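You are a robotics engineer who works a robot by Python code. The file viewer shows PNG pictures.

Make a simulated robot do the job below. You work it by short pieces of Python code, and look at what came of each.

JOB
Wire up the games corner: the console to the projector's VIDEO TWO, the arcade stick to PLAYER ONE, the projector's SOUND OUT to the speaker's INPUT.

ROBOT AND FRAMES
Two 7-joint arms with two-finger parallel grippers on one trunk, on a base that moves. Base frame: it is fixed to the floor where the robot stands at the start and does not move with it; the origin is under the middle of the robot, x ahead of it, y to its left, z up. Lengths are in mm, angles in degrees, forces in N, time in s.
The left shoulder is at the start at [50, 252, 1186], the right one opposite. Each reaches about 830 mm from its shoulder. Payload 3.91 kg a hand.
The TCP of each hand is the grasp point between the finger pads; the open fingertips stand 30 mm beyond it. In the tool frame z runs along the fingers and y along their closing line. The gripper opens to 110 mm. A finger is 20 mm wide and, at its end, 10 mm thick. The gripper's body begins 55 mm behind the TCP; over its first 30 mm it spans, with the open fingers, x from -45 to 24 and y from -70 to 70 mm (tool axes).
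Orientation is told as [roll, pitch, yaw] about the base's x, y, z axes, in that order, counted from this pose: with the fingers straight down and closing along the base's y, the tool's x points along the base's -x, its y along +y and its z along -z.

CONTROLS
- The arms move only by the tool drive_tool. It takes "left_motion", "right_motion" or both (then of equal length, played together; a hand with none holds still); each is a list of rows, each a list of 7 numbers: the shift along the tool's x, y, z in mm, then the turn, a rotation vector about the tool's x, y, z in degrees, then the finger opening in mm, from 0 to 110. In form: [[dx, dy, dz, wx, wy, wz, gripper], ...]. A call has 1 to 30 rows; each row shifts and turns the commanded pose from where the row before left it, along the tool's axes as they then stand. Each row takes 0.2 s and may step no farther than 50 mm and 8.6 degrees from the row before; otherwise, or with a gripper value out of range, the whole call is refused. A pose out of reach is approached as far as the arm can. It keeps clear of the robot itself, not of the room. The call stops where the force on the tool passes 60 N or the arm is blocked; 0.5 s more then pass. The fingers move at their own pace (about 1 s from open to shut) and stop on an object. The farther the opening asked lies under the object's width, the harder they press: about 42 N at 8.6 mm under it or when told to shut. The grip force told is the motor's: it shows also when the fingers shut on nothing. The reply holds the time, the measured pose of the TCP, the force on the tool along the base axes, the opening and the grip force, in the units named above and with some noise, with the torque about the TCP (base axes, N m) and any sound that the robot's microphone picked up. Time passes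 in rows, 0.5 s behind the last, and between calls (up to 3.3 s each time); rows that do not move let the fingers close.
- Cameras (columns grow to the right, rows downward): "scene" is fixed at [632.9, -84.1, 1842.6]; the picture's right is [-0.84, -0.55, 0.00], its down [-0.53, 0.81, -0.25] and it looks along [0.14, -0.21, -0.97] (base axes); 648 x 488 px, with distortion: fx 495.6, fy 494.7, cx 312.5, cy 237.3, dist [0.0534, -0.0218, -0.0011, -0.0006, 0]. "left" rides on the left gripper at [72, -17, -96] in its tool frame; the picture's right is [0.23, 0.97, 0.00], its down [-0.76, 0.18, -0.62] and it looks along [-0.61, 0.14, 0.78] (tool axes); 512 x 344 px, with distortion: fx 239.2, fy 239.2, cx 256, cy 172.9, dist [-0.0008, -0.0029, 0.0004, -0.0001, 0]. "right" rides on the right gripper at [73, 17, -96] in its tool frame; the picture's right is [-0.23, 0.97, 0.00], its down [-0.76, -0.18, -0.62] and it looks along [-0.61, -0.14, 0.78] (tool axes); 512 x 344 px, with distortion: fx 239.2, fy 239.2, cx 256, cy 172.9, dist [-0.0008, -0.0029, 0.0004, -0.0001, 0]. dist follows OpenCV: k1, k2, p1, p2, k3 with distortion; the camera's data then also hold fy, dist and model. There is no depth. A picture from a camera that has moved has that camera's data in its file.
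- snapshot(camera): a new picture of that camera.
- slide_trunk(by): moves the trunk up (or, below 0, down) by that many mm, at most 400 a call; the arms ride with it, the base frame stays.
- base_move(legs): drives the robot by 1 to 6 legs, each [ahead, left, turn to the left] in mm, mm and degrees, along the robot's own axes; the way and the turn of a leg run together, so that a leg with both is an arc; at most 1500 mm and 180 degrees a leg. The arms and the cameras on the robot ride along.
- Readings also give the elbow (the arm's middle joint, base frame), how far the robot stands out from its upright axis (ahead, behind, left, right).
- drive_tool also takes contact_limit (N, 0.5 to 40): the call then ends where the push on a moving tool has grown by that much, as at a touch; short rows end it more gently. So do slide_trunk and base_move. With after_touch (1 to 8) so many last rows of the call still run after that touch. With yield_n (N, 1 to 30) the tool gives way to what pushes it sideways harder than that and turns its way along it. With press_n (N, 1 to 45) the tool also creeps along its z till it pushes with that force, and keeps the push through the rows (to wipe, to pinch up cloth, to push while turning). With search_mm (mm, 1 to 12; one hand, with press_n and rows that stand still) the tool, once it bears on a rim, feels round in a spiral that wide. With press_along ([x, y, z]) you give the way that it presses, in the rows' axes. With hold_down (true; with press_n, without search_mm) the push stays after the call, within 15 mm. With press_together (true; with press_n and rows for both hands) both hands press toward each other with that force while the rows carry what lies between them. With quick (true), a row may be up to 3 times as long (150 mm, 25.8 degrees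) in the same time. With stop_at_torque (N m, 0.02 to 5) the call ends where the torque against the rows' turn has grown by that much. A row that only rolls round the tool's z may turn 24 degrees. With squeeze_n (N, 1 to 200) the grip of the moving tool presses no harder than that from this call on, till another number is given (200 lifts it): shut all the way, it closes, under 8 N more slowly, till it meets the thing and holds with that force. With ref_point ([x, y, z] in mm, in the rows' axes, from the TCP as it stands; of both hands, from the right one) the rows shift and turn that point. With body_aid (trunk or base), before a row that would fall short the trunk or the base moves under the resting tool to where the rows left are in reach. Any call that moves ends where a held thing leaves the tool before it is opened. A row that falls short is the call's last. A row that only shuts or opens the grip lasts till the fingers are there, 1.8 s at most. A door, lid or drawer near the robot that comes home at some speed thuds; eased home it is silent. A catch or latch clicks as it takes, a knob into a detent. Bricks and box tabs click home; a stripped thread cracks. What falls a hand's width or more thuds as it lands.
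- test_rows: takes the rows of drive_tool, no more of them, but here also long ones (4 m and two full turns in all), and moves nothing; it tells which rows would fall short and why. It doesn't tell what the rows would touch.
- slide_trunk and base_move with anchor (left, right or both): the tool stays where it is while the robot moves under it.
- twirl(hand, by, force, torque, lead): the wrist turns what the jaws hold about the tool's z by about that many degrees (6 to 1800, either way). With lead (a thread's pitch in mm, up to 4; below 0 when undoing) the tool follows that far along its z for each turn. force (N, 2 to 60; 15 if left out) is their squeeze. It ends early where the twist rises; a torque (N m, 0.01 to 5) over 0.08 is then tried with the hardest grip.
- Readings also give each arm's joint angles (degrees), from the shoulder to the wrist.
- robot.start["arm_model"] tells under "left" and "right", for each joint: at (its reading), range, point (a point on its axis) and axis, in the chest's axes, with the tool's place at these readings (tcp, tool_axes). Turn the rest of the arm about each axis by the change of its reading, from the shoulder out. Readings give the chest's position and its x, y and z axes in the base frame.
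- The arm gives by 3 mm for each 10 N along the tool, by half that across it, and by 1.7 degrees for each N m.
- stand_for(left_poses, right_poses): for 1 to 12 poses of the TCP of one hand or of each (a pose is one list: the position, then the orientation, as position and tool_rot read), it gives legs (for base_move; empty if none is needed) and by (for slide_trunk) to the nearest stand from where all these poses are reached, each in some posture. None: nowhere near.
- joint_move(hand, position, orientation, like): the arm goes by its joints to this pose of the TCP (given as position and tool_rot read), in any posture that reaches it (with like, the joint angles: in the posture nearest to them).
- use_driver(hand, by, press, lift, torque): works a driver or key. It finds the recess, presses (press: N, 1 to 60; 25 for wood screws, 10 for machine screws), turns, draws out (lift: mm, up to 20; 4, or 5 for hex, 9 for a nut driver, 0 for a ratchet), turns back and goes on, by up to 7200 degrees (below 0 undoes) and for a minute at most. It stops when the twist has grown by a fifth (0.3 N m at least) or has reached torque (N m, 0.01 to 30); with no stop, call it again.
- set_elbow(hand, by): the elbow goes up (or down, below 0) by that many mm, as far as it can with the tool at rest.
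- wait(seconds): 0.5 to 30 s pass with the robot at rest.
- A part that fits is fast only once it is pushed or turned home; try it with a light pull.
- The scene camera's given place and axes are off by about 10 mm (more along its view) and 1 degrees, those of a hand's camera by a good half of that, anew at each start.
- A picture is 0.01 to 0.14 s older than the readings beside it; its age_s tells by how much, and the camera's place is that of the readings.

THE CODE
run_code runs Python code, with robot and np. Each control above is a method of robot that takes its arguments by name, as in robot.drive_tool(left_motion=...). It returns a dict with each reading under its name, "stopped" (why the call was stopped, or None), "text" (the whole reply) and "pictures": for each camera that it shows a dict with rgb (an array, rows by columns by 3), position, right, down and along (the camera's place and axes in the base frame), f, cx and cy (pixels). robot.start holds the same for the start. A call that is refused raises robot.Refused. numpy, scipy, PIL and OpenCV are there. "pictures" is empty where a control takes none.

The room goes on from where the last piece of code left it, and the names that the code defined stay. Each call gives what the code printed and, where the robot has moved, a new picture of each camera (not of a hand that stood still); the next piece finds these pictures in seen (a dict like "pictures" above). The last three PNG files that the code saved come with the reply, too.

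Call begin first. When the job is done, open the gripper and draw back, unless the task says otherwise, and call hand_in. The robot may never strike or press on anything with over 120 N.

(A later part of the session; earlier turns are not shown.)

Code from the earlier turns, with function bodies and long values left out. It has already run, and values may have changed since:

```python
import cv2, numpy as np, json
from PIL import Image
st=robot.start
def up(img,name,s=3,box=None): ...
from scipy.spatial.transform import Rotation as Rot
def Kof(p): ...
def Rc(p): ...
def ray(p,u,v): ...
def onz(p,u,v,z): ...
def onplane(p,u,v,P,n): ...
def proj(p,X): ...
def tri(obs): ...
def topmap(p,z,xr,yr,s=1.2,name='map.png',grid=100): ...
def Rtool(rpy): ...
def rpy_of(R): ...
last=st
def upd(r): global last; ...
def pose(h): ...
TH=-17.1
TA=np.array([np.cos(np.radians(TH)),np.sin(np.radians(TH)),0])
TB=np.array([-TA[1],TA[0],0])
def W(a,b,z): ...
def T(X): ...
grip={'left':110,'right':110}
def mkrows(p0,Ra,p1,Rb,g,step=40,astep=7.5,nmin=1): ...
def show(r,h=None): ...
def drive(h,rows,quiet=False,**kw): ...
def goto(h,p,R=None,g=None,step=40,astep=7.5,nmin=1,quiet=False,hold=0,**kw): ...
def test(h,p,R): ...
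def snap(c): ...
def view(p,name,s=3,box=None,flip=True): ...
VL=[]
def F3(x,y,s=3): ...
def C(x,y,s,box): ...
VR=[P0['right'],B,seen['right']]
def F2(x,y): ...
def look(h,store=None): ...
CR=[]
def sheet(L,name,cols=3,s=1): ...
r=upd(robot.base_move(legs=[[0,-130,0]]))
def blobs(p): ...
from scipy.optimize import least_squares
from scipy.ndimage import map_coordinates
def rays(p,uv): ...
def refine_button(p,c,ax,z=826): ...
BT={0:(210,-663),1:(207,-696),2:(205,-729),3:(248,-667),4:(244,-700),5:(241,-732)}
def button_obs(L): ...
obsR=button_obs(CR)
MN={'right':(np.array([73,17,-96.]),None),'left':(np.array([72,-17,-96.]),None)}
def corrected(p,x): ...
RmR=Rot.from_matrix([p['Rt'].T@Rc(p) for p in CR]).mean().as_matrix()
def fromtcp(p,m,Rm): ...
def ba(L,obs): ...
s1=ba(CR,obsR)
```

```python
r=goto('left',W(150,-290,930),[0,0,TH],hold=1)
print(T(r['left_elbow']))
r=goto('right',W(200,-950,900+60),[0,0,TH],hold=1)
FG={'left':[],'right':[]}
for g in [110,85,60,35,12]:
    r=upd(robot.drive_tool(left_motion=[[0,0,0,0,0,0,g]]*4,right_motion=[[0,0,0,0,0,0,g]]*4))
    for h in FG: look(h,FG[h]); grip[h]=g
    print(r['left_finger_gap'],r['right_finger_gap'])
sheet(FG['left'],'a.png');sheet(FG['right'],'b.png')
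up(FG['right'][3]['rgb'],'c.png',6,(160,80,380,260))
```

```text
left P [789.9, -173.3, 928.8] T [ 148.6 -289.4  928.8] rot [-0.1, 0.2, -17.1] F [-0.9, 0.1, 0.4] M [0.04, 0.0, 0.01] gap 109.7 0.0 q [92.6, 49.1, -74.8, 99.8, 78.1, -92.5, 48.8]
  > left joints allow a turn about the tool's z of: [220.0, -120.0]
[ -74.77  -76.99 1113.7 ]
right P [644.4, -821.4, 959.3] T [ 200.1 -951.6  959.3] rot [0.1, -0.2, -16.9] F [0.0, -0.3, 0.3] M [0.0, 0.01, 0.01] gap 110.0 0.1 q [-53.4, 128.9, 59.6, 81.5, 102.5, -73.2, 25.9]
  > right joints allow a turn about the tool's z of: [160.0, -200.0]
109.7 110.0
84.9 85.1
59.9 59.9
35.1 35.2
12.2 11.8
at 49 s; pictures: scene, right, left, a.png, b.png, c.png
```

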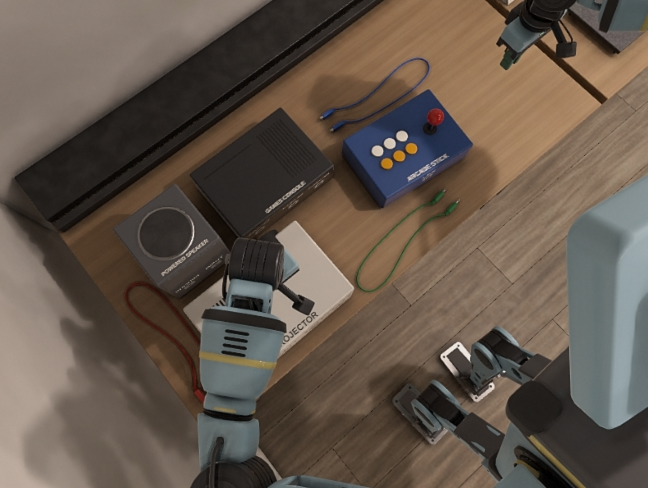

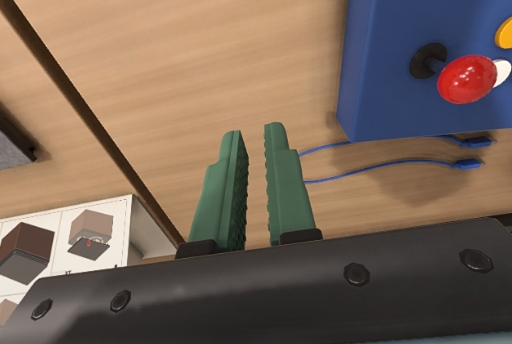

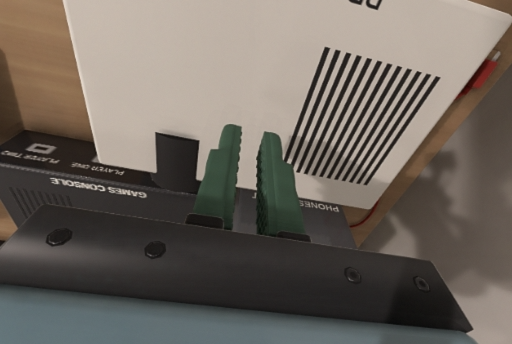

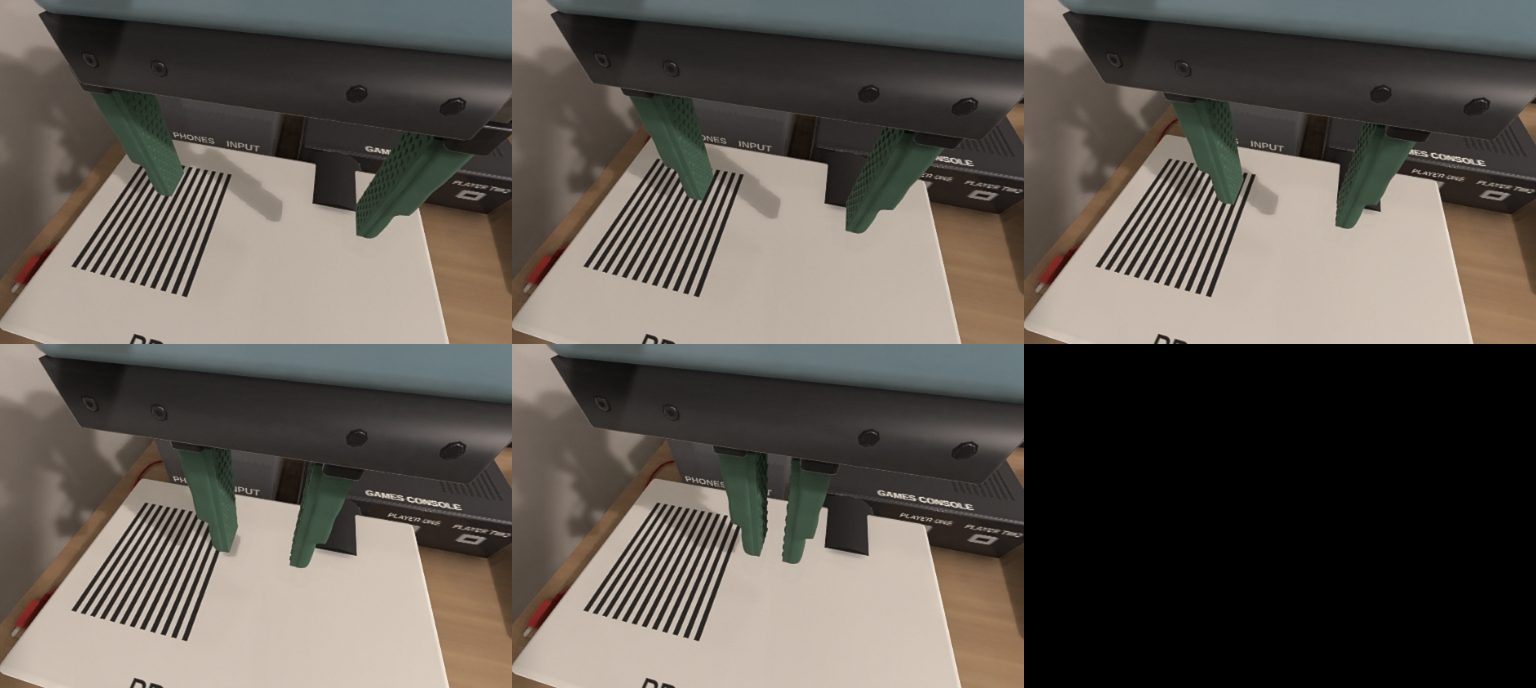

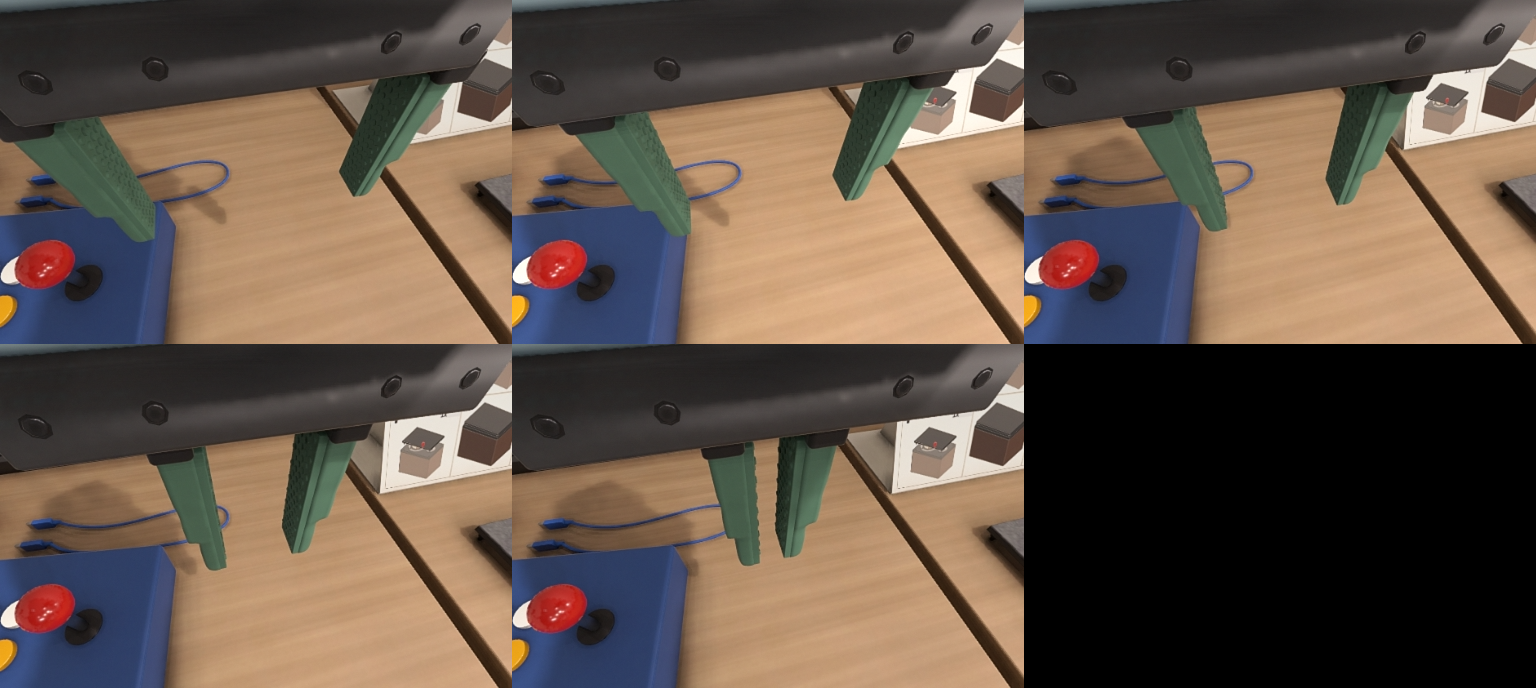

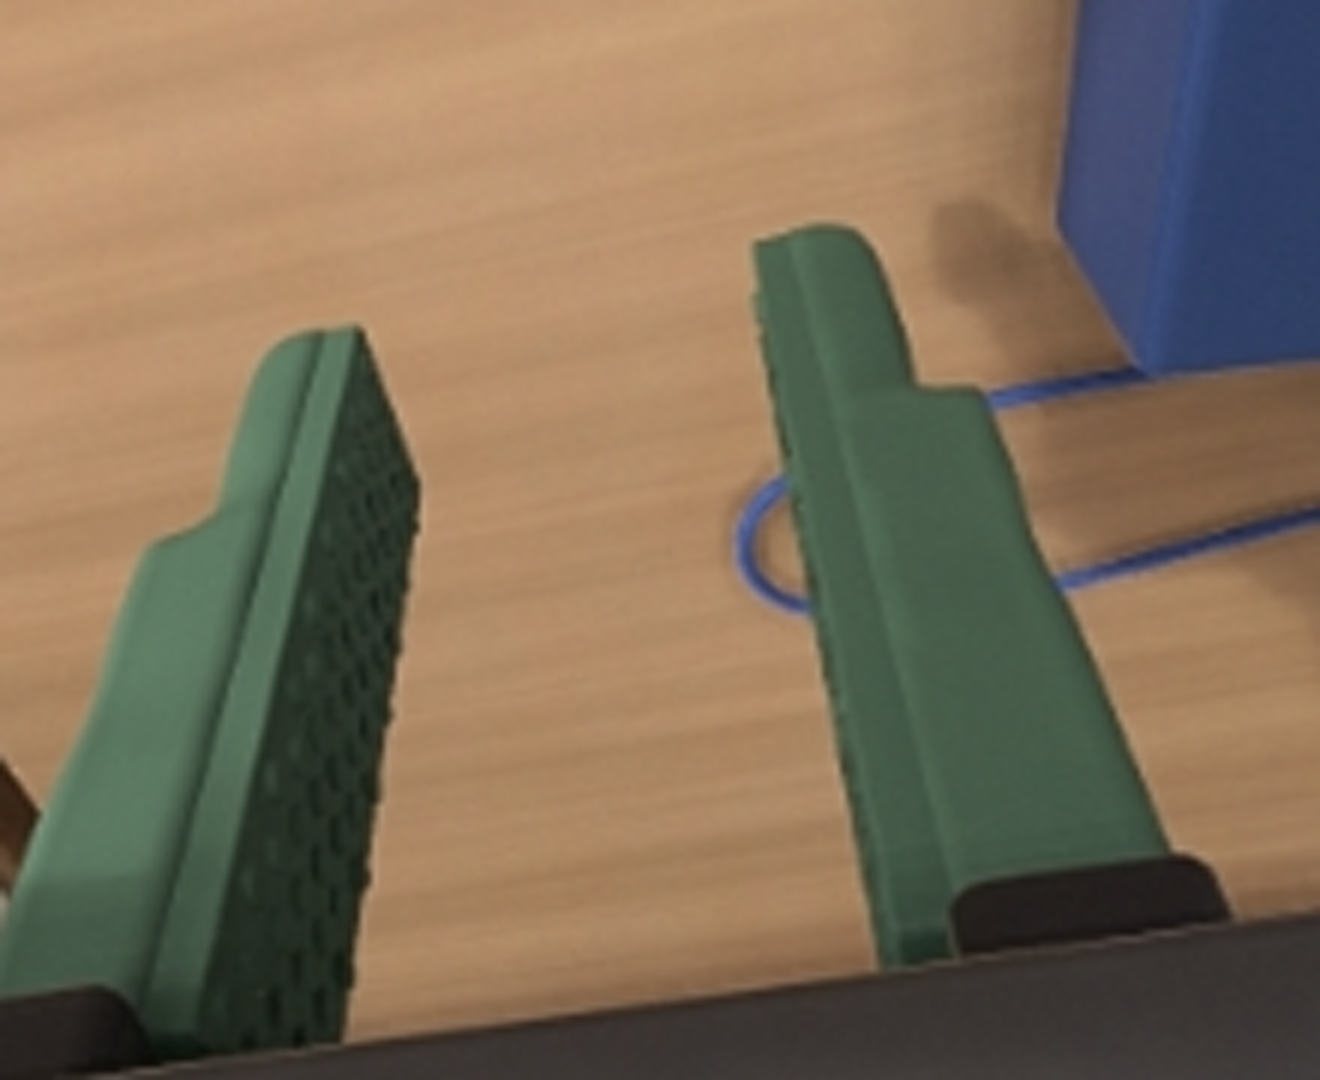

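```python
for p in VL: pass
RmL=Rot.from_matrix([p['Rt'].T@Rc(p) for p in FG['left']]).mean().as_matrix()
MOUNT={'right':[np.array([73,17,-96.]),RmR],'left':[np.array([72,-17,-96.]),RmL]}
MN0={h:[v[0].copy(),v[1].copy()] for h,v in MOUNT.items()}
def toolcam(p,M=None):
    M=MOUNT[p['hand']] if M is None else M
    q=dict(p);q['position']=M[0];q['right'],q['down'],q['along']=M[1].T;return q
def crop(p,c,hw,s):
    x0=int(round(c[0]))-hw;y0=int(round(c[1]))-hw
    im=cv2.copyMakeBorder(p['rgb'],200,200,200,200,cv2.BORDER_CONSTANT)[y0+200:y0+200+2*hw,x0+200:x0+200+2*hw]
    return cv2.resize(im,None,fx=s,fy=s,interpolation=cv2.INTER_CUBIC),(x0,y0)
ORG={}
for h in ['right','left']:
    rowsI=[]
    for sy in (-1,1):
        t=[]
        for i in (0,1,2,3):
            p=FG[h][i];q=toolcam(p)
            c=proj(q,[[10,sy*p['gap']/2,30],[-10,sy*p['gap']/2,30]])
            im,o=crop(p,c.mean(0),32,6);ORG[h,sy,i]=o
            im=np.clip((im/255.)**0.7*255,0,255).astype(np.uint8)
            for u in c: cv2.circle(im,tuple(int(round(v)) for v in (u-o+.5)*6-.5),3,(255,0,0),-1)
            t.append(im)
        rowsI.append(np.hstack(t))
    Image.fromarray(np.vstack(rowsI)).save(h+'.png')
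```

```text
at 49 s; pictures: right.png, left.png
```

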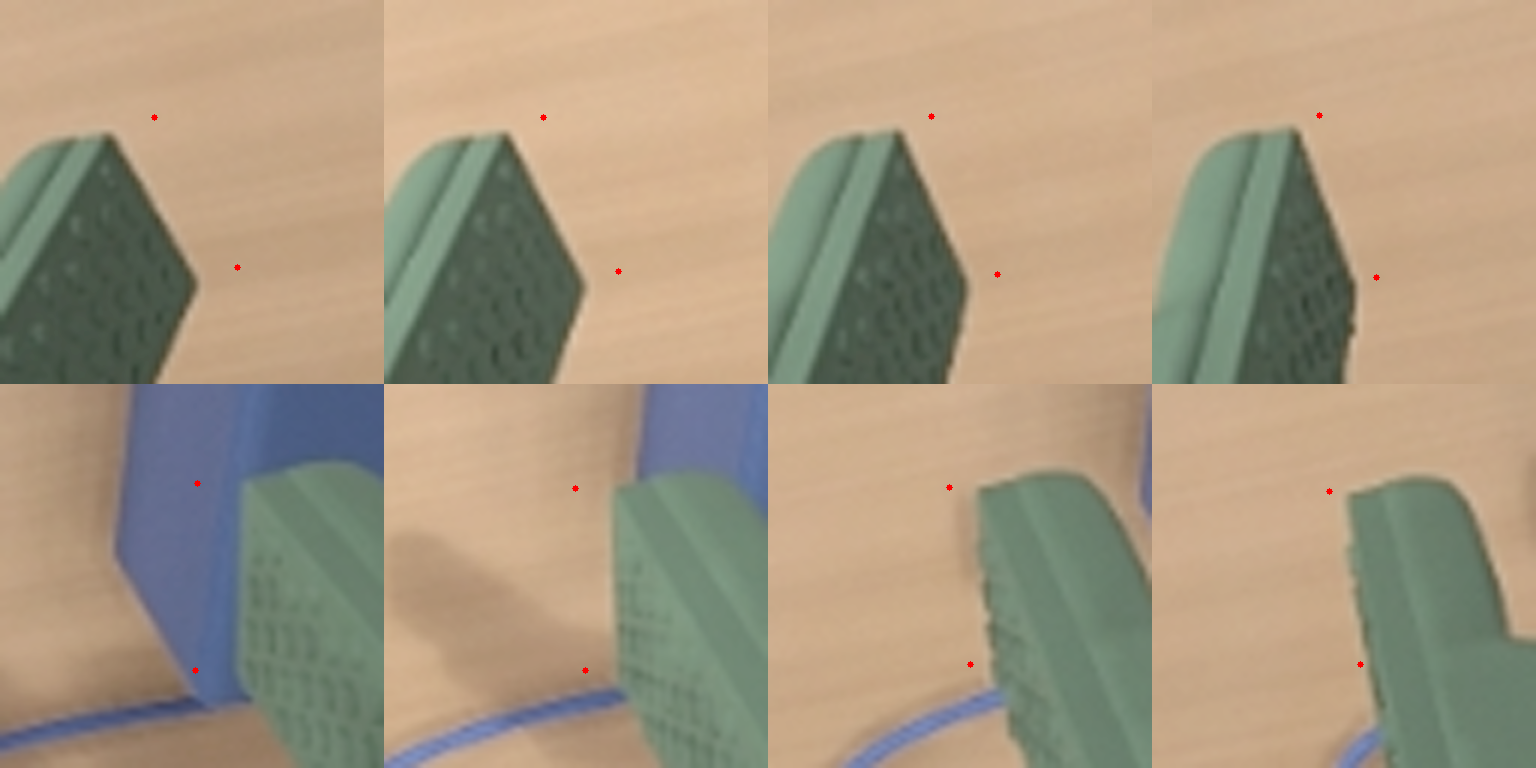

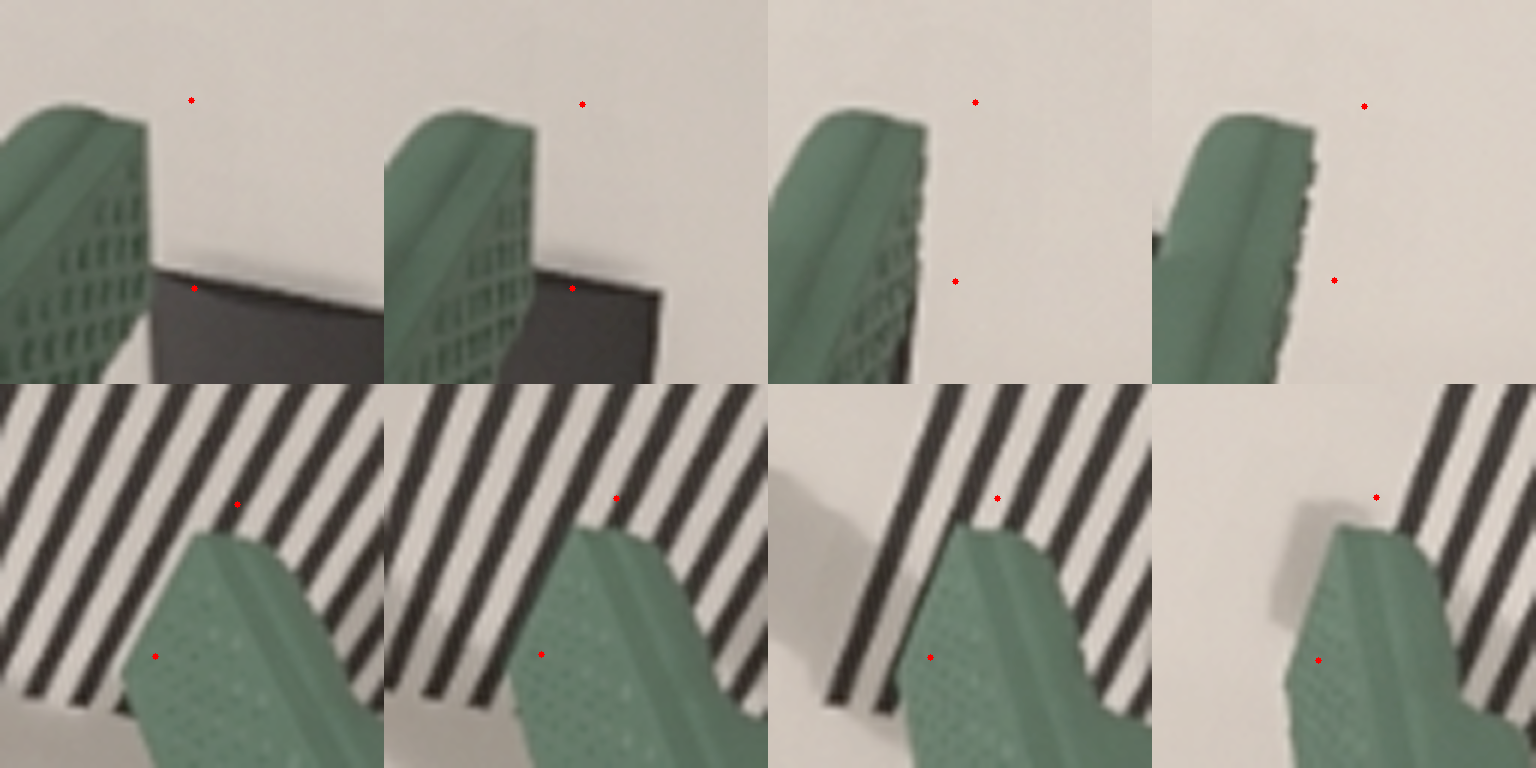

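```python
FM={'right':{(-1,0):[(109,132),(199,285)],(-1,1):[(508,131),(586,287)],(-1,2):[(901,130),(969,287)],(-1,3):[(1296,127),(1357,289)],(1,0):[(242,484),(240,676)],(1,1):[(613,490),(620,675)],(1,2):[(977,490)],(1,3):[(1347,495)]},
'left':{(-1,0):[(147,124),(151,311)],(-1,1):[(536,128),(530,311)],(-1,2):[(928,127)],(-1,3):[(1315,129)],(1,0):[(196,533),(121,678)],(1,1):[(577,526),(508,675)],(1,2):[(958,523),(897,678)],(1,3):[(1338,523),(1284,683)]}}
FOBS={h:[(sy,FG[h][i]['gap'],1-2*k,np.array(ORG[h,sy,i])+(np.array(q)-[384*i,384*(sy>0)]+.5)/6-.5) for (sy,i),L in FM[h].items() for k,q in enumerate(L)] for h in FM}
CL=[FG['left'][0]]
grip['left']=110
for (a,b,z,rpy) in [(150,-260,930,[0,0,TH]),(140,-280,930,[0,0,TH+45]),(160,-300,930,[0,0,TH+85]),(120,-270,930,[0,-25,TH]),(130,-230,930,[0,0,TH-40]),(150,-240,935,[0,0,TH-80]),(130,-260,935,[20,0,TH+10]),(130,-270,935,[-20,0,TH-10])]:
    r=goto('left',W(a,b,z),rpy,hold=2,quiet=True);look('left',CL);print(T(r['left_elbow']),r['stands out'],r['left_joint angles'])
    if T(r['left_elbow'])[1]>-45: print('elbow near wall');break
sheet(CL,'a.png')
```

```text
[ -87.63  -68.18 1119.5 ] [603.0, 280.0, 570.0, 570.0] [91.8, 51.8, -74.4, 98.5, 78.0, -92.0, 44.8]
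[ -83.17  -71.1  1106.1 ] [603.0, 280.0, 566.0, 571.0] [90.2, 50.5, -72.0, 101.5, 76.9, -93.7, 93.1]
[ -66.21  -92.56 1097.8 ] [603.0, 280.0, 545.0, 571.0] [89.5, 45.3, -69.9, 96.9, 75.2, -95.7, 133.1]
[-144.7   -21.08 1125.8 ] [603.0, 280.0, 608.0, 570.0] [90.3, 64.5, -80.8, 123.6, 54.7, -73.5, 62.5]
elbow near wall
at 57 s; pictures: scene, left, a.png
```

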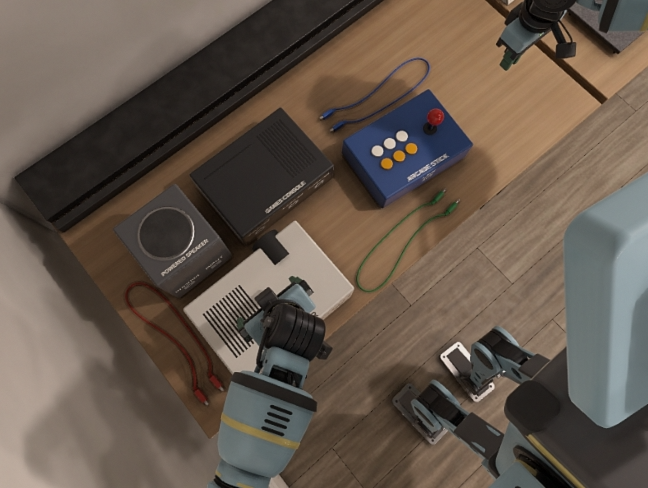

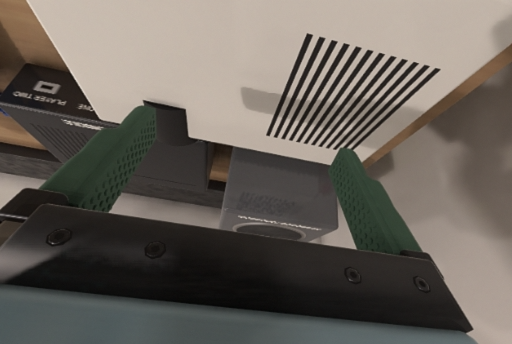

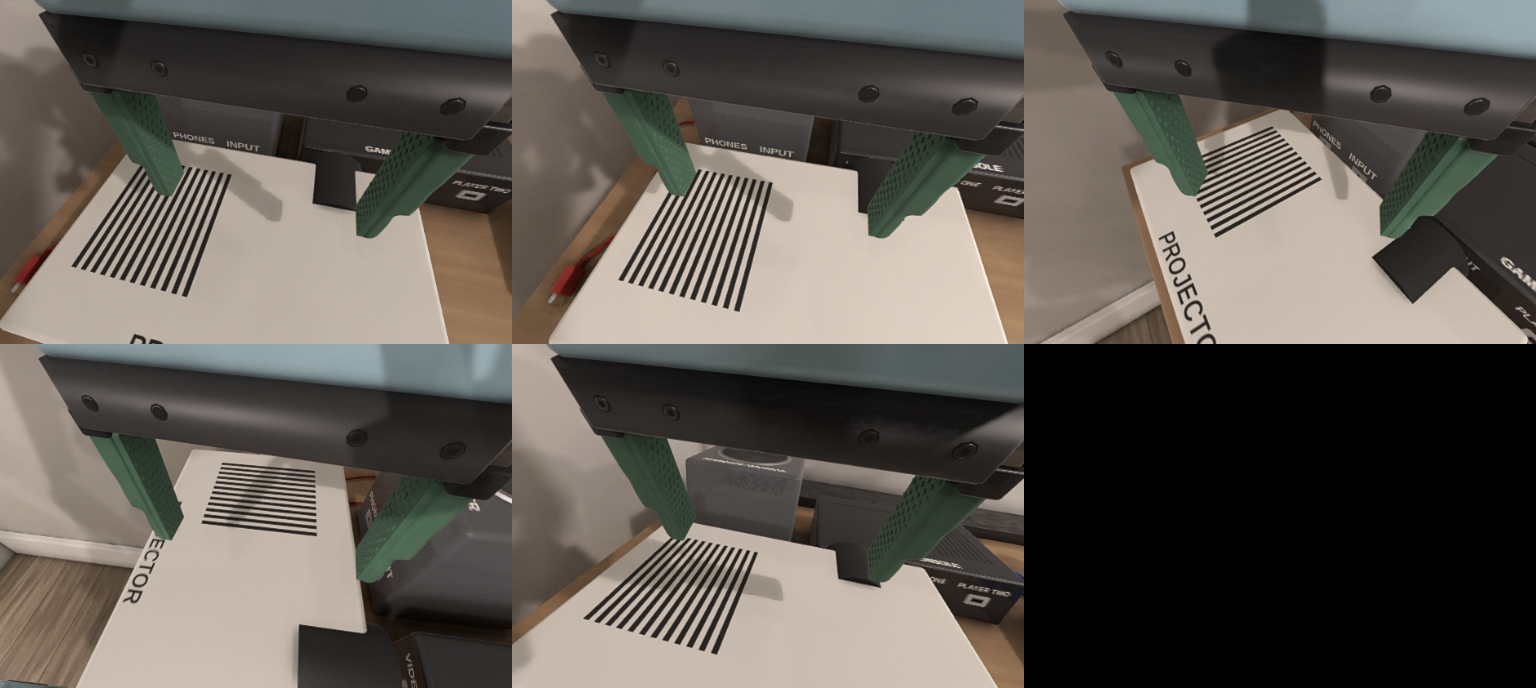

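```python
r=upd(robot.set_elbow(hand='left',by=-160));show(r,'left');print(T(r['left_elbow']),r['stands out'])
AM=st['arm_model']
def chest():
    C_=np.array(last['chest axes'],float).T;U,S,Vt=np.linalg.svd(C_);return np.array(last['chest position'],float),U@Vt
def fk(h,q,ch=None):
    m=AM[h];cp,cR=chest() if ch is None else ch
    R=cR.copy();t=cp.copy();pts=[]
    for i in range(7):
        P=np.array(m['point'][i]);ax=np.array(m['axis'][i]);ax=ax/np.linalg.norm(ax)
        pts.append(R@P+t)
        Ri=Rot.from_rotvec(ax*np.radians(q[i]-m['at'][i])).as_matrix()
        t=R@(P-Ri@P)+t;R=R@Ri
    return R@np.array(m['tcp'])+t,R@np.array(m['tool_axes']).T,np.array(pts)
for h in ('left','right'):
    p,R,pts=fk(h,last[h+'_joint angles']);print(p-pose(h)[0],rpy_of(R),last[h+'_tool_rot'],pts[3]-last[h+'_elbow']);print(T(pts))
```

```text
left P [768.5, -147.8, 929.5] T [ 120.6 -271.3  929.5] rot [-0.7, -25.0, -17.1] F [0.2, 0.7, -0.9] M [-0.03, 0.0, -0.02] gap 109.8 0.1 q [46.0, 42.1, -22.3, 123.7, 39.2, -100.4, 38.3]
[-174.88  -94.71  961.5 ] [603.0, 280.0, 546.0, 570.0]
[-0.43  1.58 -0.41] [ -0.69 -25.15 -16.97] [-0.7, -25.0, -17.1] [0.19 0.91 1.02]
[[-304.58 -378.47 1183.28]
 [-304.6  -308.47 1183.28]
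 [-274.2  -241.52 1115.7 ]
 [-174.97  -93.78  962.52]
 [ -90.6  -141.31  997.07]
 [  38.99 -267.94 1101.05]
 [  62.3  -268.54 1051.28]]
[-0.37  0.73  0.17] [ -0.02  -0.16 -17.05] [-0.1, -0.2, -17.1] [0.28 1.47 0.27]
[[ -304.44  -742.47  1183.28]
 [ -304.42  -812.47  1183.28]
 [ -244.    -890.02  1200.67]
 [  -79.73 -1055.02  1231.67]
 [   19.31 -1038.94  1209.36]
 [  198.67  -951.    1148.  ]
 [  198.82  -951.01  1093.  ]]
at 59 s; pictures: scene
```

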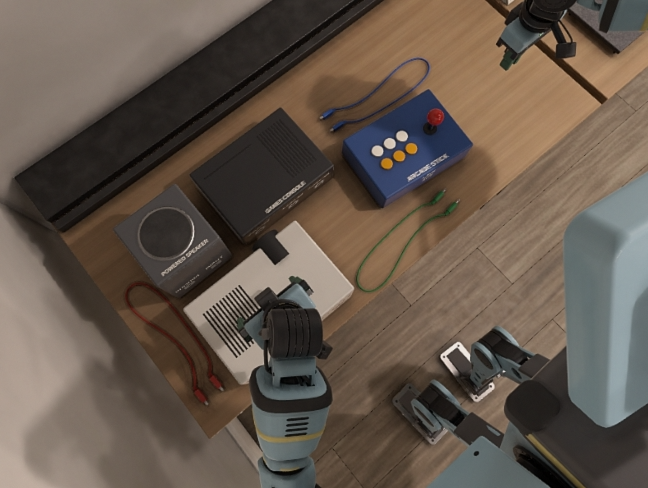

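```python
def fkfull(h,q,ch):
    m=AM[h];cp,cR=ch;R=cR.copy();t=cp.copy();pts=[];axs=[]
    for i in range(7):
        P=np.array(m['point'][i]);ax=np.array(m['axis'][i]);ax=ax/np.linalg.norm(ax)
        pts.append(R@P+t);axs.append(R@ax)
        Ri=Rot.from_rotvec(ax*np.radians(q[i]-m['at'][i])).as_matrix()
        t=R@(P-Ri@P)+t;R=R@Ri
    return R@np.array(m['tcp'])+t,R@np.array(m['tool_axes']).T,np.array(pts),np.array(axs)
def ik(h,q,p,R,ch,it=25):
    q=np.array(q,float);rg=np.array(AM[h]['range'])
    for k in range(it):
        x,Rx,pts,axs=fkfull(h,q,ch)
        e=np.r_[(p-x)/300,Rot.from_matrix(R@Rx.T).as_rotvec()]
        if np.linalg.norm(e)<3e-4: break
        J=np.vstack([np.cross(axs,x-pts).T/300,axs.T]);w=np.ones(7)
        for _ in range(3):
            Jw=J*w;dq=np.degrees(w*(Jw.T@np.linalg.solve(Jw@Jw.T+1e-4*np.eye(6),e)))
            bad=((q+dq<rg[:,0])&(dq<0))|((q+dq>rg[:,1])&(dq>0))
            if not (bad&(w>0.01)).any(): break
            w[bad]=0.001
        q=np.clip(q+dq*min(1,15/abs(dq).max()),rg[:,0],rg[:,1])
    return q,np.linalg.norm(e[:3])*300,np.degrees(np.linalg.norm(e[3:])),pts
def sim(h,way,q=None,ch=None,verbose=True):
    ch=chest() if ch is None else ch
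    q=np.array(last[h+'_joint angles'] if q is None else q,float);p0,Ra=fkfull(h,q,ch)[:2]
    for p1,Rb in way:
        Rb=np.array(Rb,float);Rb=Rtool(Rb) if Rb.shape==(3,) else Rb
        rv=Rot.from_matrix(Ra.T@Rb).as_rotvec();n=int(max(1,np.linalg.norm(p1-p0)/25,np.degrees(np.linalg.norm(rv))/6));eb=-1e9;em=0;ez=1e9
        for i in range(1,n+1):
            q,ep,er,pts=ik(h,q,p0+(p1-p0)*i/n,Ra@Rot.from_rotvec(rv*i/n).as_matrix(),ch);eb=max(eb,T(pts[3])[1]);em=max(em,ep+er);ez=min(ez,pts[3][2])
        if verbose: print('sim',T(p1).round(0),'q',q.round(0),'elbow',T(pts[3]).round(0),'max b %.0f min z %.0f err %.1f'%(eb,ez,em))
        p0,Ra=p1,Rb
    return q,eb,em
for (a,b,z,rpy) in [(160,-260,915,[0,-10,TH-40]),(160,-260,915,[0,0,TH-80]),(160,-270,915,[20,-5,TH+10]),(160,-290,915,[-18,-5,TH-10])]:
    q,eb,em=sim('left',[(W(a,b,z),rpy)])
    if eb>-60: print('skip');continue
    r=goto('left',W(a,b,z),rpy,hold=2,quiet=True);look('left',CL);print(T(r['left_elbow']),r['stands out'],r['left_joint angles'])
sheet(CL[5:],'a.png')
```

```text
sim [ 160. -260.  915.] q [  61.   42.  -32.  101.   58. -102.   -6.] elbow [-120.  -98. 1001.] max b -89 min z 969 err 0.0
[-120.82  -97.33 1003.8 ] [603.0, 280.0, 544.0, 570.0] [61.2, 42.1, -31.5, 101.5, 57.8, -102.5, -5.9]
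sim [ 160. -260.  915.] q [  70.   42.  -43.   96.   61. -108.  -43.] elbow [ -94. -103. 1026.] max b -97 min z 1005 err 0.0
[ -92.13  -90.6  1044.1 ] [603.0, 280.0, 549.0, 570.0] [73.8, 44.3, -48.9, 95.9, 64.2, -103.9, -41.1]
sim [ 160. -270.  915.] q [  81.   39.  -62.   97.   52. -114.   57.] elbow [ -60. -120. 1053.] max b -94 min z 1017 err 0.0
[ -50.89 -109.71 1092.5 ] [603.0, 280.0, 526.0, 570.0] [90.7, 41.8, -76.4, 96.7, 60.6, -106.8, 61.5]
sim [ 160. -290.  915.] q [ 82.  53. -63.  96.  86. -81.  27.] elbow [-104.  -61. 1082.] max b -61 min z 1082 err 0.0
[-103.59  -62.53 1080.9 ] [603.0, 280.0, 576.0, 570.0] [81.5, 52.3, -63.0, 95.5, 86.1, -81.0, 26.7]
at 67 s; pictures: scene, left, a.png
```

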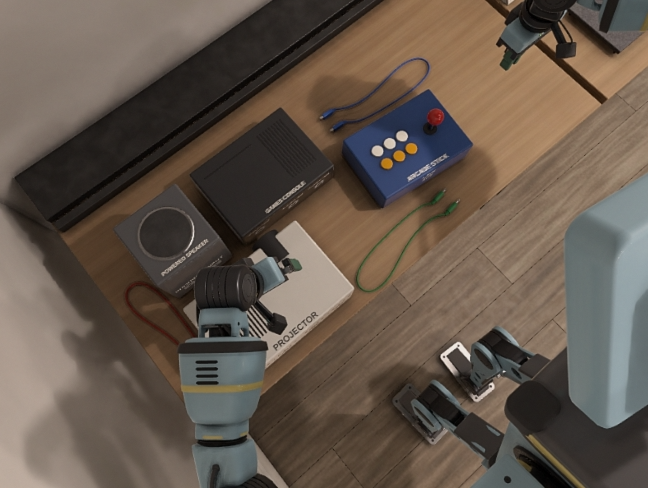

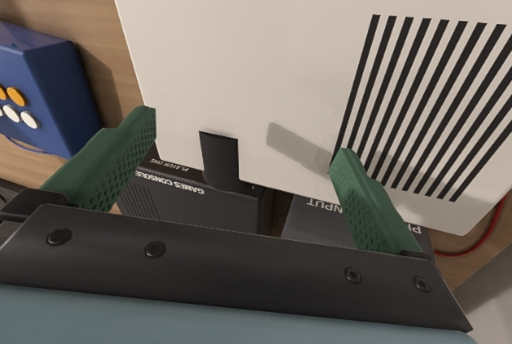

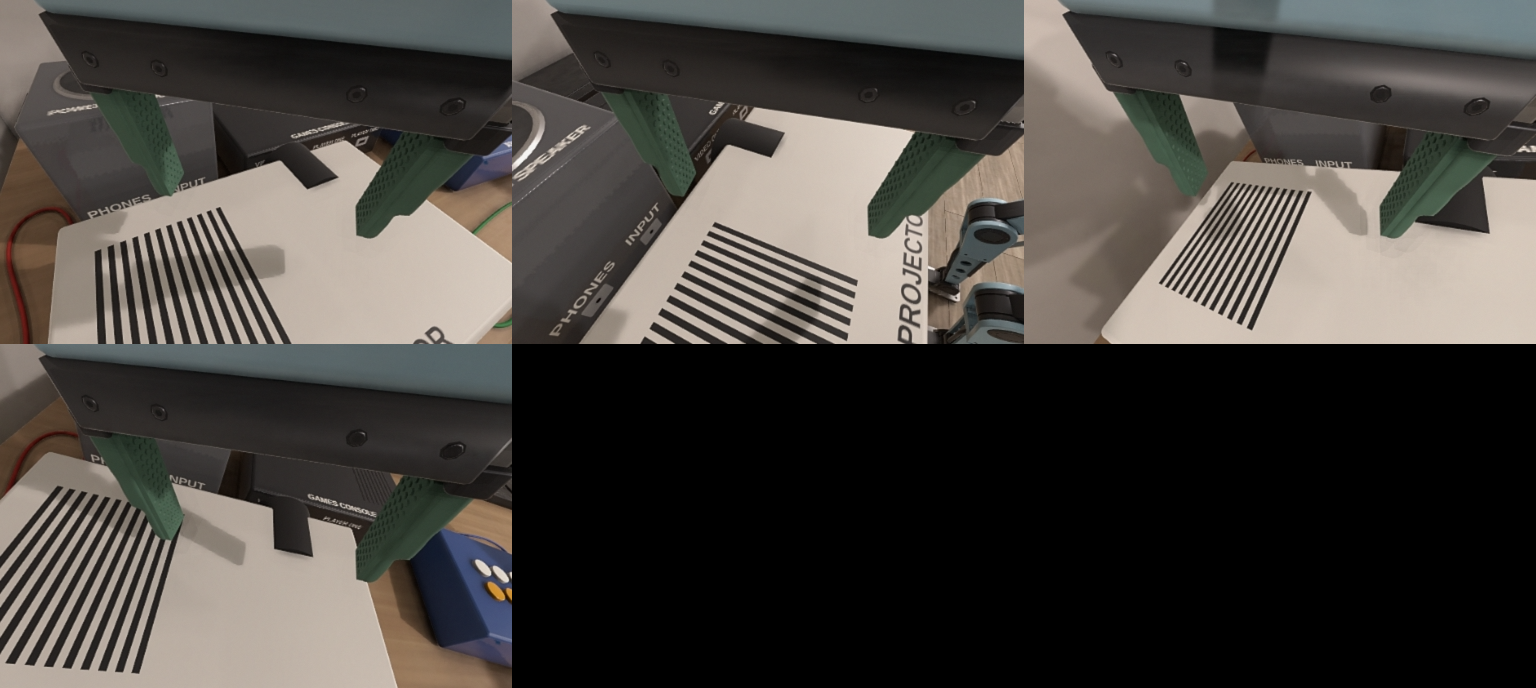

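```python
def rect(p,X0,e1,e2,h1,h2,res=0.25):
    u=np.arange(-h1,h1+1e-6,res);v=np.arange(-h2,h2+1e-6,res);U,V=np.meshgrid(u,v)
    uv=proj(p,(X0+U[...,None]*e1+V[...,None]*e2).reshape(-1,3)).reshape(U.shape+(2,)).astype(np.float32)
    return cv2.remap(p['rgb'],uv[...,0],uv[...,1],cv2.INTER_CUBIC,borderValue=(255,0,255))
def gray(im): return cv2.cvtColor(im,cv2.COLOR_RGB2GRAY).astype(np.float32)
def match(pr,p,X0,e1,e2,hp=9,hs=14,res=0.25):
    a=gray(rect(pr,X0,e1,e2,hp,hp,res));b=gray(rect(p,X0,e1,e2,hp+hs,hp+hs,res))
    m=cv2.matchTemplate(b,a,cv2.TM_CCOEFF_NORMED);i,j=np.unravel_index(m.argmax(),m.shape);di=dj=0
    if 0<i<m.shape[0]-1 and 0<j<m.shape[1]-1:
        di=.5*(m[i-1,j]-m[i+1,j])/(m[i-1,j]-2*m[i,j]+m[i+1,j]);dj=.5*(m[i,j-1]-m[i,j+1])/(m[i,j-1]-2*m[i,j]+m[i,j+1])
    return X0+((j+dj)*res-hs)*e1+((i+di)*res-hs)*e2,m.max()
def Fs(x,y,i,cols=3): return (511-(x-512*(i%cols)),343-(y-344*(i//cols)))
X,e=tri([(CL[1],*Fs(741,311,1)),(CL[3],*Fs(203,522,3)),(CL[4],*Fs(717,654,4)),(CL[2],*Fs(1216,236,2))]);print(T(X),e)
zp=X[2]
GP=[onz(CL[1],*Fs(x,y,1),zp) for x,y in [(741,311),(619,280),(772,183),(698,170)]]+[onz(CL[0],*Fs(313,204,0),zp)]
REF=[1,1,1,1,0]
obsL=[]
for j,X in enumerate(GP):
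    s=''
    for i,p in enumerate(CL):
        Y,sc=match(CL[REF[j]] if j!=3 else CL[5],p,X,TA,TB)
        s+=' %.2f'%sc
        if sc>0.9: obsL.append((i,j,proj(p,Y)))
    print(j,T(X),s)
def camof(p,M,src,d=None):
    q=dict(p);h=p['hand']
    Rt=Rc(p)@MN0[h][1].T;t1=np.array(p['position'])-Rt@MN0[h][0]
    t=src*t1+(1-src)*p['tcp']
    if d is not None: t=t+d[:3];Rt=Rot.from_rotvec(np.radians(d[3:])).as_matrix()@Rt
    q['position']=t+Rt@M[0];q['right'],q['down'],q['along']=(Rt@M[1]).T;return q
def fit(src,sp=0.8,sr=0.15):
    nR,nL=len(CR),len(CL)
    def un(x):
        M={h:[MN0[h][0]+x[6*k:6*k+3],MN0[h][1]@Rot.from_rotvec(np.radians(x[6*k+3:6*k+6])).as_matrix()] for k,h in enumerate(['right','left'])}
        return M,x[12:15],x[15:33].reshape(-1,3),x[33:48].reshape(-1,3),x[48:].reshape(-1,6)
    def f(x):
        M,(dl,w,dz),XR,XL,D=un(x);o=[]
        for h in M:
            q=toolcam(FG[h][0],M[h]);o.append((proj(q,[[sx*w,sy*(g/2+dl),30+dz] for sy,g,sx,uv in FOBS[h]])-[uv for *_,uv in FOBS[h]]).ravel()/0.3)
        Q=[camof(p,M[p['hand']],src,d) for p,d in zip(CR+CL,D)]
        o+=[(proj(Q[i],XR[j])-uv)/0.15 for i,j,uv in obsR]+[(proj(Q[nR+i],XL[j])-uv)/0.2 for i,j,uv in obsL]
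        o+=[(D/[sp,sp,sp,sr,sr,sr]).ravel(),[dz/0.3],x[:12]/np.tile([5,5,5,.7,.7,.7],2)]
        return np.concatenate(o)
    x0=np.r_[np.zeros(12),0.5,10,0,s1.x[6:],np.ravel(GP),np.zeros(6*(nR+nL))]
    s=least_squares(f,x0,loss='soft_l1',f_scale=2,max_nfev=15);M,fp,XR,XL,D=un(s.x)
    print('src',src,'cost',round(s.cost,1),s.x[:6],s.x[6:12],fp,'D rms',np.sqrt((D**2).mean(0)));print(T(XR).ravel(),T(XL).ravel())
    return M,D
for src in (0,1,.5): Mx,D=fit(src)
```

```text
[ 100.99 -252.18  843.72] [1.7, 3.3, 2.2, 0.9]
0 [ 100.15 -253.65  843.72]  1.00 1.00 0.99 0.98 1.00 0.69 0.99 0.84 0.88
1 [  98.76 -162.3   843.72]  1.00 1.00 0.48 0.98 1.00 0.00 0.00 0.99 0.36
2 [ 206.93 -251.34  843.72]  0.95 1.00 0.94 0.95 0.95 0.95 0.94 0.84 0.68
3 [ 206.04 -177.21  843.72]  0.51 0.84 0.94 0.94 0.92 1.00 0.95 0.92 0.95
4 [ 192.64 -333.04  843.72]  1.00 0.92 1.00 1.00 1.00 1.00 1.00 0.72 1.00
src 0 cost 974.8 [-2.51 -0.05  3.95  0.   -0.11 -0.11] [ 2.65  2.79 -0.89  0.01  0.1   0.08] [ 1.08  9.84 -2.06] D rms [0.53 0.8  0.43 0.42 0.18 0.17]
[ 219.97 -661.02  812.24  215.97 -694.56  812.64  211.98 -728.03  812.84  256.9  -665.32  811.04  252.58 -698.7   812.42  248.98 -732.61  811.49] [  97.77 -252.11  843.3    96.46 -161.32  843.71  205.21 -249.98  843.28  205.69 -176.54  844.25  191.45 -330.46  843.56]
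src 1 cost 1647.0 [-0.09  0.05  0.87 -0.15  0.05 -0.25] [0.54 0.52 0.29 0.16 0.39 0.21] [ 1.78  9.81 -1.4 ] D rms [0.17 0.21 0.1  0.32 0.23 0.14]
[ 219.73 -660.86  812.44  215.79 -694.86  812.89  212.02 -728.68  812.78  257.09 -665.33  810.42  252.71 -698.66  812.82  249.65 -732.98  811.22] [  99.49 -253.46  843.66   98.43 -162.32  843.56  206.44 -251.34  843.44  206.22 -177.1   843.87  192.35 -332.03  843.44]
src 0.5 cost 909.6 [-3.86 -0.8   6.23  0.06  0.08 -0.18] [ 3.74  4.18 -2.26  0.02 -0.11 -0.26] [ 0.6   9.77 -2.07] D rms [0.7  0.95 0.65 0.34 0.35 0.19]
[ 220.17 -661.51  812.27  216.3  -694.77  812.56  212.44 -727.94  812.62  256.61 -665.67  811.38  252.59 -698.78  812.27  248.94 -732.19  811.62] [  96.83 -252.21  843.26   95.22 -160.59  843.42  205.3  -249.59  843.1   204.93 -176.09  844.59  191.27 -329.86  843.51]
at 67 s; pictures: none, as the robot has not moved
```

```python
obsL=[o for o in obsL if o[1]!=3]
def fit(src,sp=0.8,sr=0.15,sdz=3,pr=False):
    nR,nL=len(CR),len(CL)
    def un(x):
        M={h:[MN0[h][0]+x[6*k:6*k+3],MN0[h][1]@Rot.from_rotvec(np.radians(x[6*k+3:6*k+6])).as_matrix()] for k,h in enumerate(['right','left'])}
        return M,x[12:15],x[15:33].reshape(-1,3)+s1.x[6:].reshape(-1,3),x[33:48].reshape(-1,3)+np.array(GP),x[48:].reshape(-1,6)
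    def parts(x):
        M,(dl,w,dz),XR,XL,D=un(x);o=[]
        for h in M:
            q=toolcam(FG[h][0],M[h]);o.append((proj(q,[[sx*(10+w),sy*(g/2+dl),30+dz] for sy,g,sx,uv in FOBS[h]])-[uv for *_,uv in FOBS[h]]).ravel()/0.3)
        Q=[camof(p,M[p['hand']],src,d) for p,d in zip(CR+CL,D)]
        o+=[np.ravel([(proj(Q[i],XR[j])-uv)/0.2 for i,j,uv in obsR]),np.ravel([(proj(Q[nR+i],XL[j])-uv)/0.25 for i,j,uv in obsL])]
        o+=[(D/[sp,sp,sp,sr,sr,sr]).ravel(),np.array([dz/sdz]),x[:12]/np.tile([5,5,5,.7,.7,.7],2),x[33:48]*0.01]
        return o
    x=np.zeros(48+6*(nR+nL));f=lambda x:np.concatenate(parts(x))
    for it in range(7):
        r=f(x);J=np.array([(f(x+1e-3*e)-r)/1e-3 for e in np.eye(len(x))]).T
        w=np.ones(len(r)) if it<2 else 1/np.sqrt(1+(r/2.5)**2)
        x=x-np.linalg.lstsq(J*w[:,None],r*w,rcond=None)[0]
    M,fp,XR,XL,D=un(x);cov=np.linalg.inv((J*w[:,None]).T@(J*w[:,None]))
    print('src',src,'costs',[round(float((o**2).sum()),1) for o in parts(x)],x[:6],x[6:12],fp,'D rms',np.sqrt((D**2).mean(0)),'sd',np.sqrt(np.diag(cov))[:15]);print(T(XR).ravel(),T(XL).ravel())
    if pr: print(parts(x)[2].round(1),parts(x)[3].round(1),D)
    return M,D
for src in (0,1): Mx,D=fit(src,pr=src==1)
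```

```text
src 0 costs [19.2, 40.2, 1.4, 5.0, 21.6, 0.3, 4.0, 0.0] [-3.19 -0.45  7.26 -0.31 -0.01 -0.13] [ 3.32  3.63 -1.51  0.07 -0.03 -0.28] [ 0.75 -0.27 -1.53] D rms [0.43 0.66 0.21 0.05 0.03 0.04] sd [0.52 0.44 1.24 0.24 0.17 0.07 0.45 0.5  1.2  0.18 0.18 0.08 0.1  0.05 1.14]
[ 219.93 -661.83  814.63  216.11 -694.69  814.77  212.28 -727.54  814.77  255.82 -665.95  814.42  251.99 -698.78  814.69  248.16 -731.69  814.65] [  96.1  -251.08  842.97   94.47 -158.99  842.52  203.94 -248.34  842.67  206.04 -177.21  843.72  190.16 -328.21  842.77]
src 1 costs [18.9, 38.6, 2.0, 6.0, 22.1, 0.4, 4.1, 0.0] [-2.89 -0.69  7.06 -0.41  0.11 -0.1 ] [ 3.34  3.75 -1.84  0.09 -0.08 -0.29] [ 0.76 -0.26 -1.8 ] D rms [0.47 0.51 0.46 0.05 0.03 0.04] sd [0.52 0.44 1.24 0.24 0.17 0.07 0.45 0.49 1.2  0.18 0.18 0.08 0.1  0.05 1.14]
[ 220.6  -662.35  814.38  216.82 -695.33  814.42  213.03 -728.28  814.33  256.57 -666.49  814.12  252.78 -699.39  814.42  248.99 -732.37  814.24] [  96.57 -251.96  842.05   94.94 -159.17  841.55  205.28 -249.23  841.8   206.04 -177.21  843.72  191.43 -329.75  841.87]
[ 0.  -0.1 -0.2 -0.   0.   0.1  0.3 -0.1 -0.4  0.2 -0.1 -0.4 -0.1 -0.1  0.1 -0.1  0.2  0.4 -0.   0.1 -0.3 -0.  -0.1 -0.2  0.2  0.1  0.1 -0.1 -0.   0.3 -0.
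 -0.3  0.1 -0.1 -0.2 -0.1 -0.2 -0.   0.  -0.2  0.2  0.2  0.1  0.2  0.2  0.1 -0.3 -0.2  0.1  0.2  0.1  0.2  0.   0.1 -0.1 -0.2 -0.1  0.2  0.1  0.1 -0.  -0.4
  0.1  0.1] [ 0.  -0.4  0.2  0.2 -0.4 -0.2  0.3  0.5 -0.2  0.   0.2 -0.1 -0.1  0.  -0.3 -0.1 -0.1  0.3  0.2 -0.1  0.1  0.1  0.1 -0.   0.8  0.  -0.4 -0.3  0.  -0.3 -0.4
  0.6  0.3  0.  -0.4 -0.2  0.1  0.5 -1.1 -0.4  0.6  0.5 -0.3 -0.1  0.3 -0.5 -0.2 -0.1  0.4  0.4 -0.  -0.1] [[-0.18 -0.23 -0.06 -0.02  0.02 -0.01]
 [-0.28 -0.16 -0.57 -0.02  0.07 -0.02]
 [ 0.47  0.4   0.16  0.03 -0.04 -0.  ]
 [ 0.26 -0.52 -0.24 -0.05 -0.03 -0.01]
 [-0.04  0.71 -0.05  0.05  0.02  0.05]
 [ 0.42  0.32  0.43  0.02 -0.06  0.02]
 [-0.3  -0.73  0.57 -0.08  0.03  0.01]
 [-0.31  0.19 -0.22  0.04  0.04 -0.03]
 [-0.31  0.54  0.07 -0.02 -0.    0.1 ]
 [-0.93 -1.42 -0.17 -0.11  0.04 -0.07]
 [ 1.17  0.38 -1.1   0.01 -0.04  0.02]
 [ 0.38  0.12  1.15  0.08  0.03 -0.05]
 [-0.35 -0.24 -0.05  0.05 -0.01  0.  ]
 [-0.08  0.31  0.08  0.02  0.   -0.01]
 [ 0.47 -0.29 -0.08 -0.05 -0.02  0.03]
 [ 0.12  0.22  0.28  0.03 -0.   -0.01]
 [-0.32 -0.04 -0.14  0.    0.02 -0.01]]
at 67 s; pictures: none, as the robot has not moved
```

```python
MOUNT,D=fit(0.5,sp=0.5,sr=0.06)
def cam(p):
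    if 'hand' not in p: return p
    return camof(p,MOUNT[p['hand']],0.5)
def wrap(p,h):
    q=dict(p);q['hand']=h;Rt=Rc(p)@MN0[h][1].T;q['Rt']=Rt;q['tcp']=np.array(p['position'])-Rt@MN0[h][0];return q
VL=[wrap(p,'left') for p in VL];VR=[wrap(p,'right') for p in VR]
r=goto('right',W(130,-950,800),[0,0,TH],g=10,hold=1)
r=drive('right',[[0,0,2,0,0,0,10]]*20,contact_limit=3)
zt=r['right_position'][2];print('touch',zt)
r=goto('right',W(130,-950,900),[0,0,TH],g=10,quiet=True)
```

```text
src 0.5 costs [19.5, 41.2, 2.0, 9.8, 30.2, 0.3, 3.9, 0.0] [-3.22 -0.58  6.97 -0.27  0.04 -0.13] [ 3.53  3.7  -1.64 -0.01 -0.07 -0.3 ] [ 0.76 -0.26 -1.73] D rms [0.3  0.52 0.22 0.01 0.01 0.02] sd [0.46 0.32 0.92 0.21 0.12 0.07 0.38 0.41 0.86 0.14 0.15 0.08 0.1  0.05 0.79]
[ 220.2  -661.97  814.2   216.39 -694.94  814.3   212.57 -727.87  814.26  256.18 -666.12  813.91  252.35 -699.01  814.24  248.56 -732.01  814.06] [  96.43 -251.57  842.58   94.83 -159.1   842.01  204.67 -248.85  842.45  206.04 -177.21  843.72  190.84 -329.02  842.58]
right P [576.3, -797.7, 800.2] T [ 128.  -949.   800.2] rot [0.2, 0.1, -17.1] F [0.7, -0.8, 0.7] M [-0.02, 0.01, 0.02] gap 10.2 0.2 q [-60.4, 130.0, 40.8, 90.0, 97.6, -47.2, 34.5]
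  > right joints allow a turn about the tool's z of: [150.0, -200.0]
right P [577.8, -797.3, 771.2] T [ 129.3 -948.2  771.2] rot [0.3, 0.1, -17.1] F [-0.3, -0.3, -0.8] M [0.02, 0.01, 0.03] gap 10.2 0.1 q [-65.0, 132.3, 41.0, 86.1, 97.9, -44.0, 33.8]
STOPPED: stopped in row 17 (right hand): the force on the tool changed by as much as was asked; the commanded pose now lies on the row's line, as far along as the tool got
  > right joints allow a turn about the tool's z of: [150.0, -200.0]
  > stopped in row 17 (right hand): the force on the tool changed by as much as was asked; the commanded pose now lies on the row's line, as far along as the tool got
touch 771.2
at 74 s; pictures: scene, right
```

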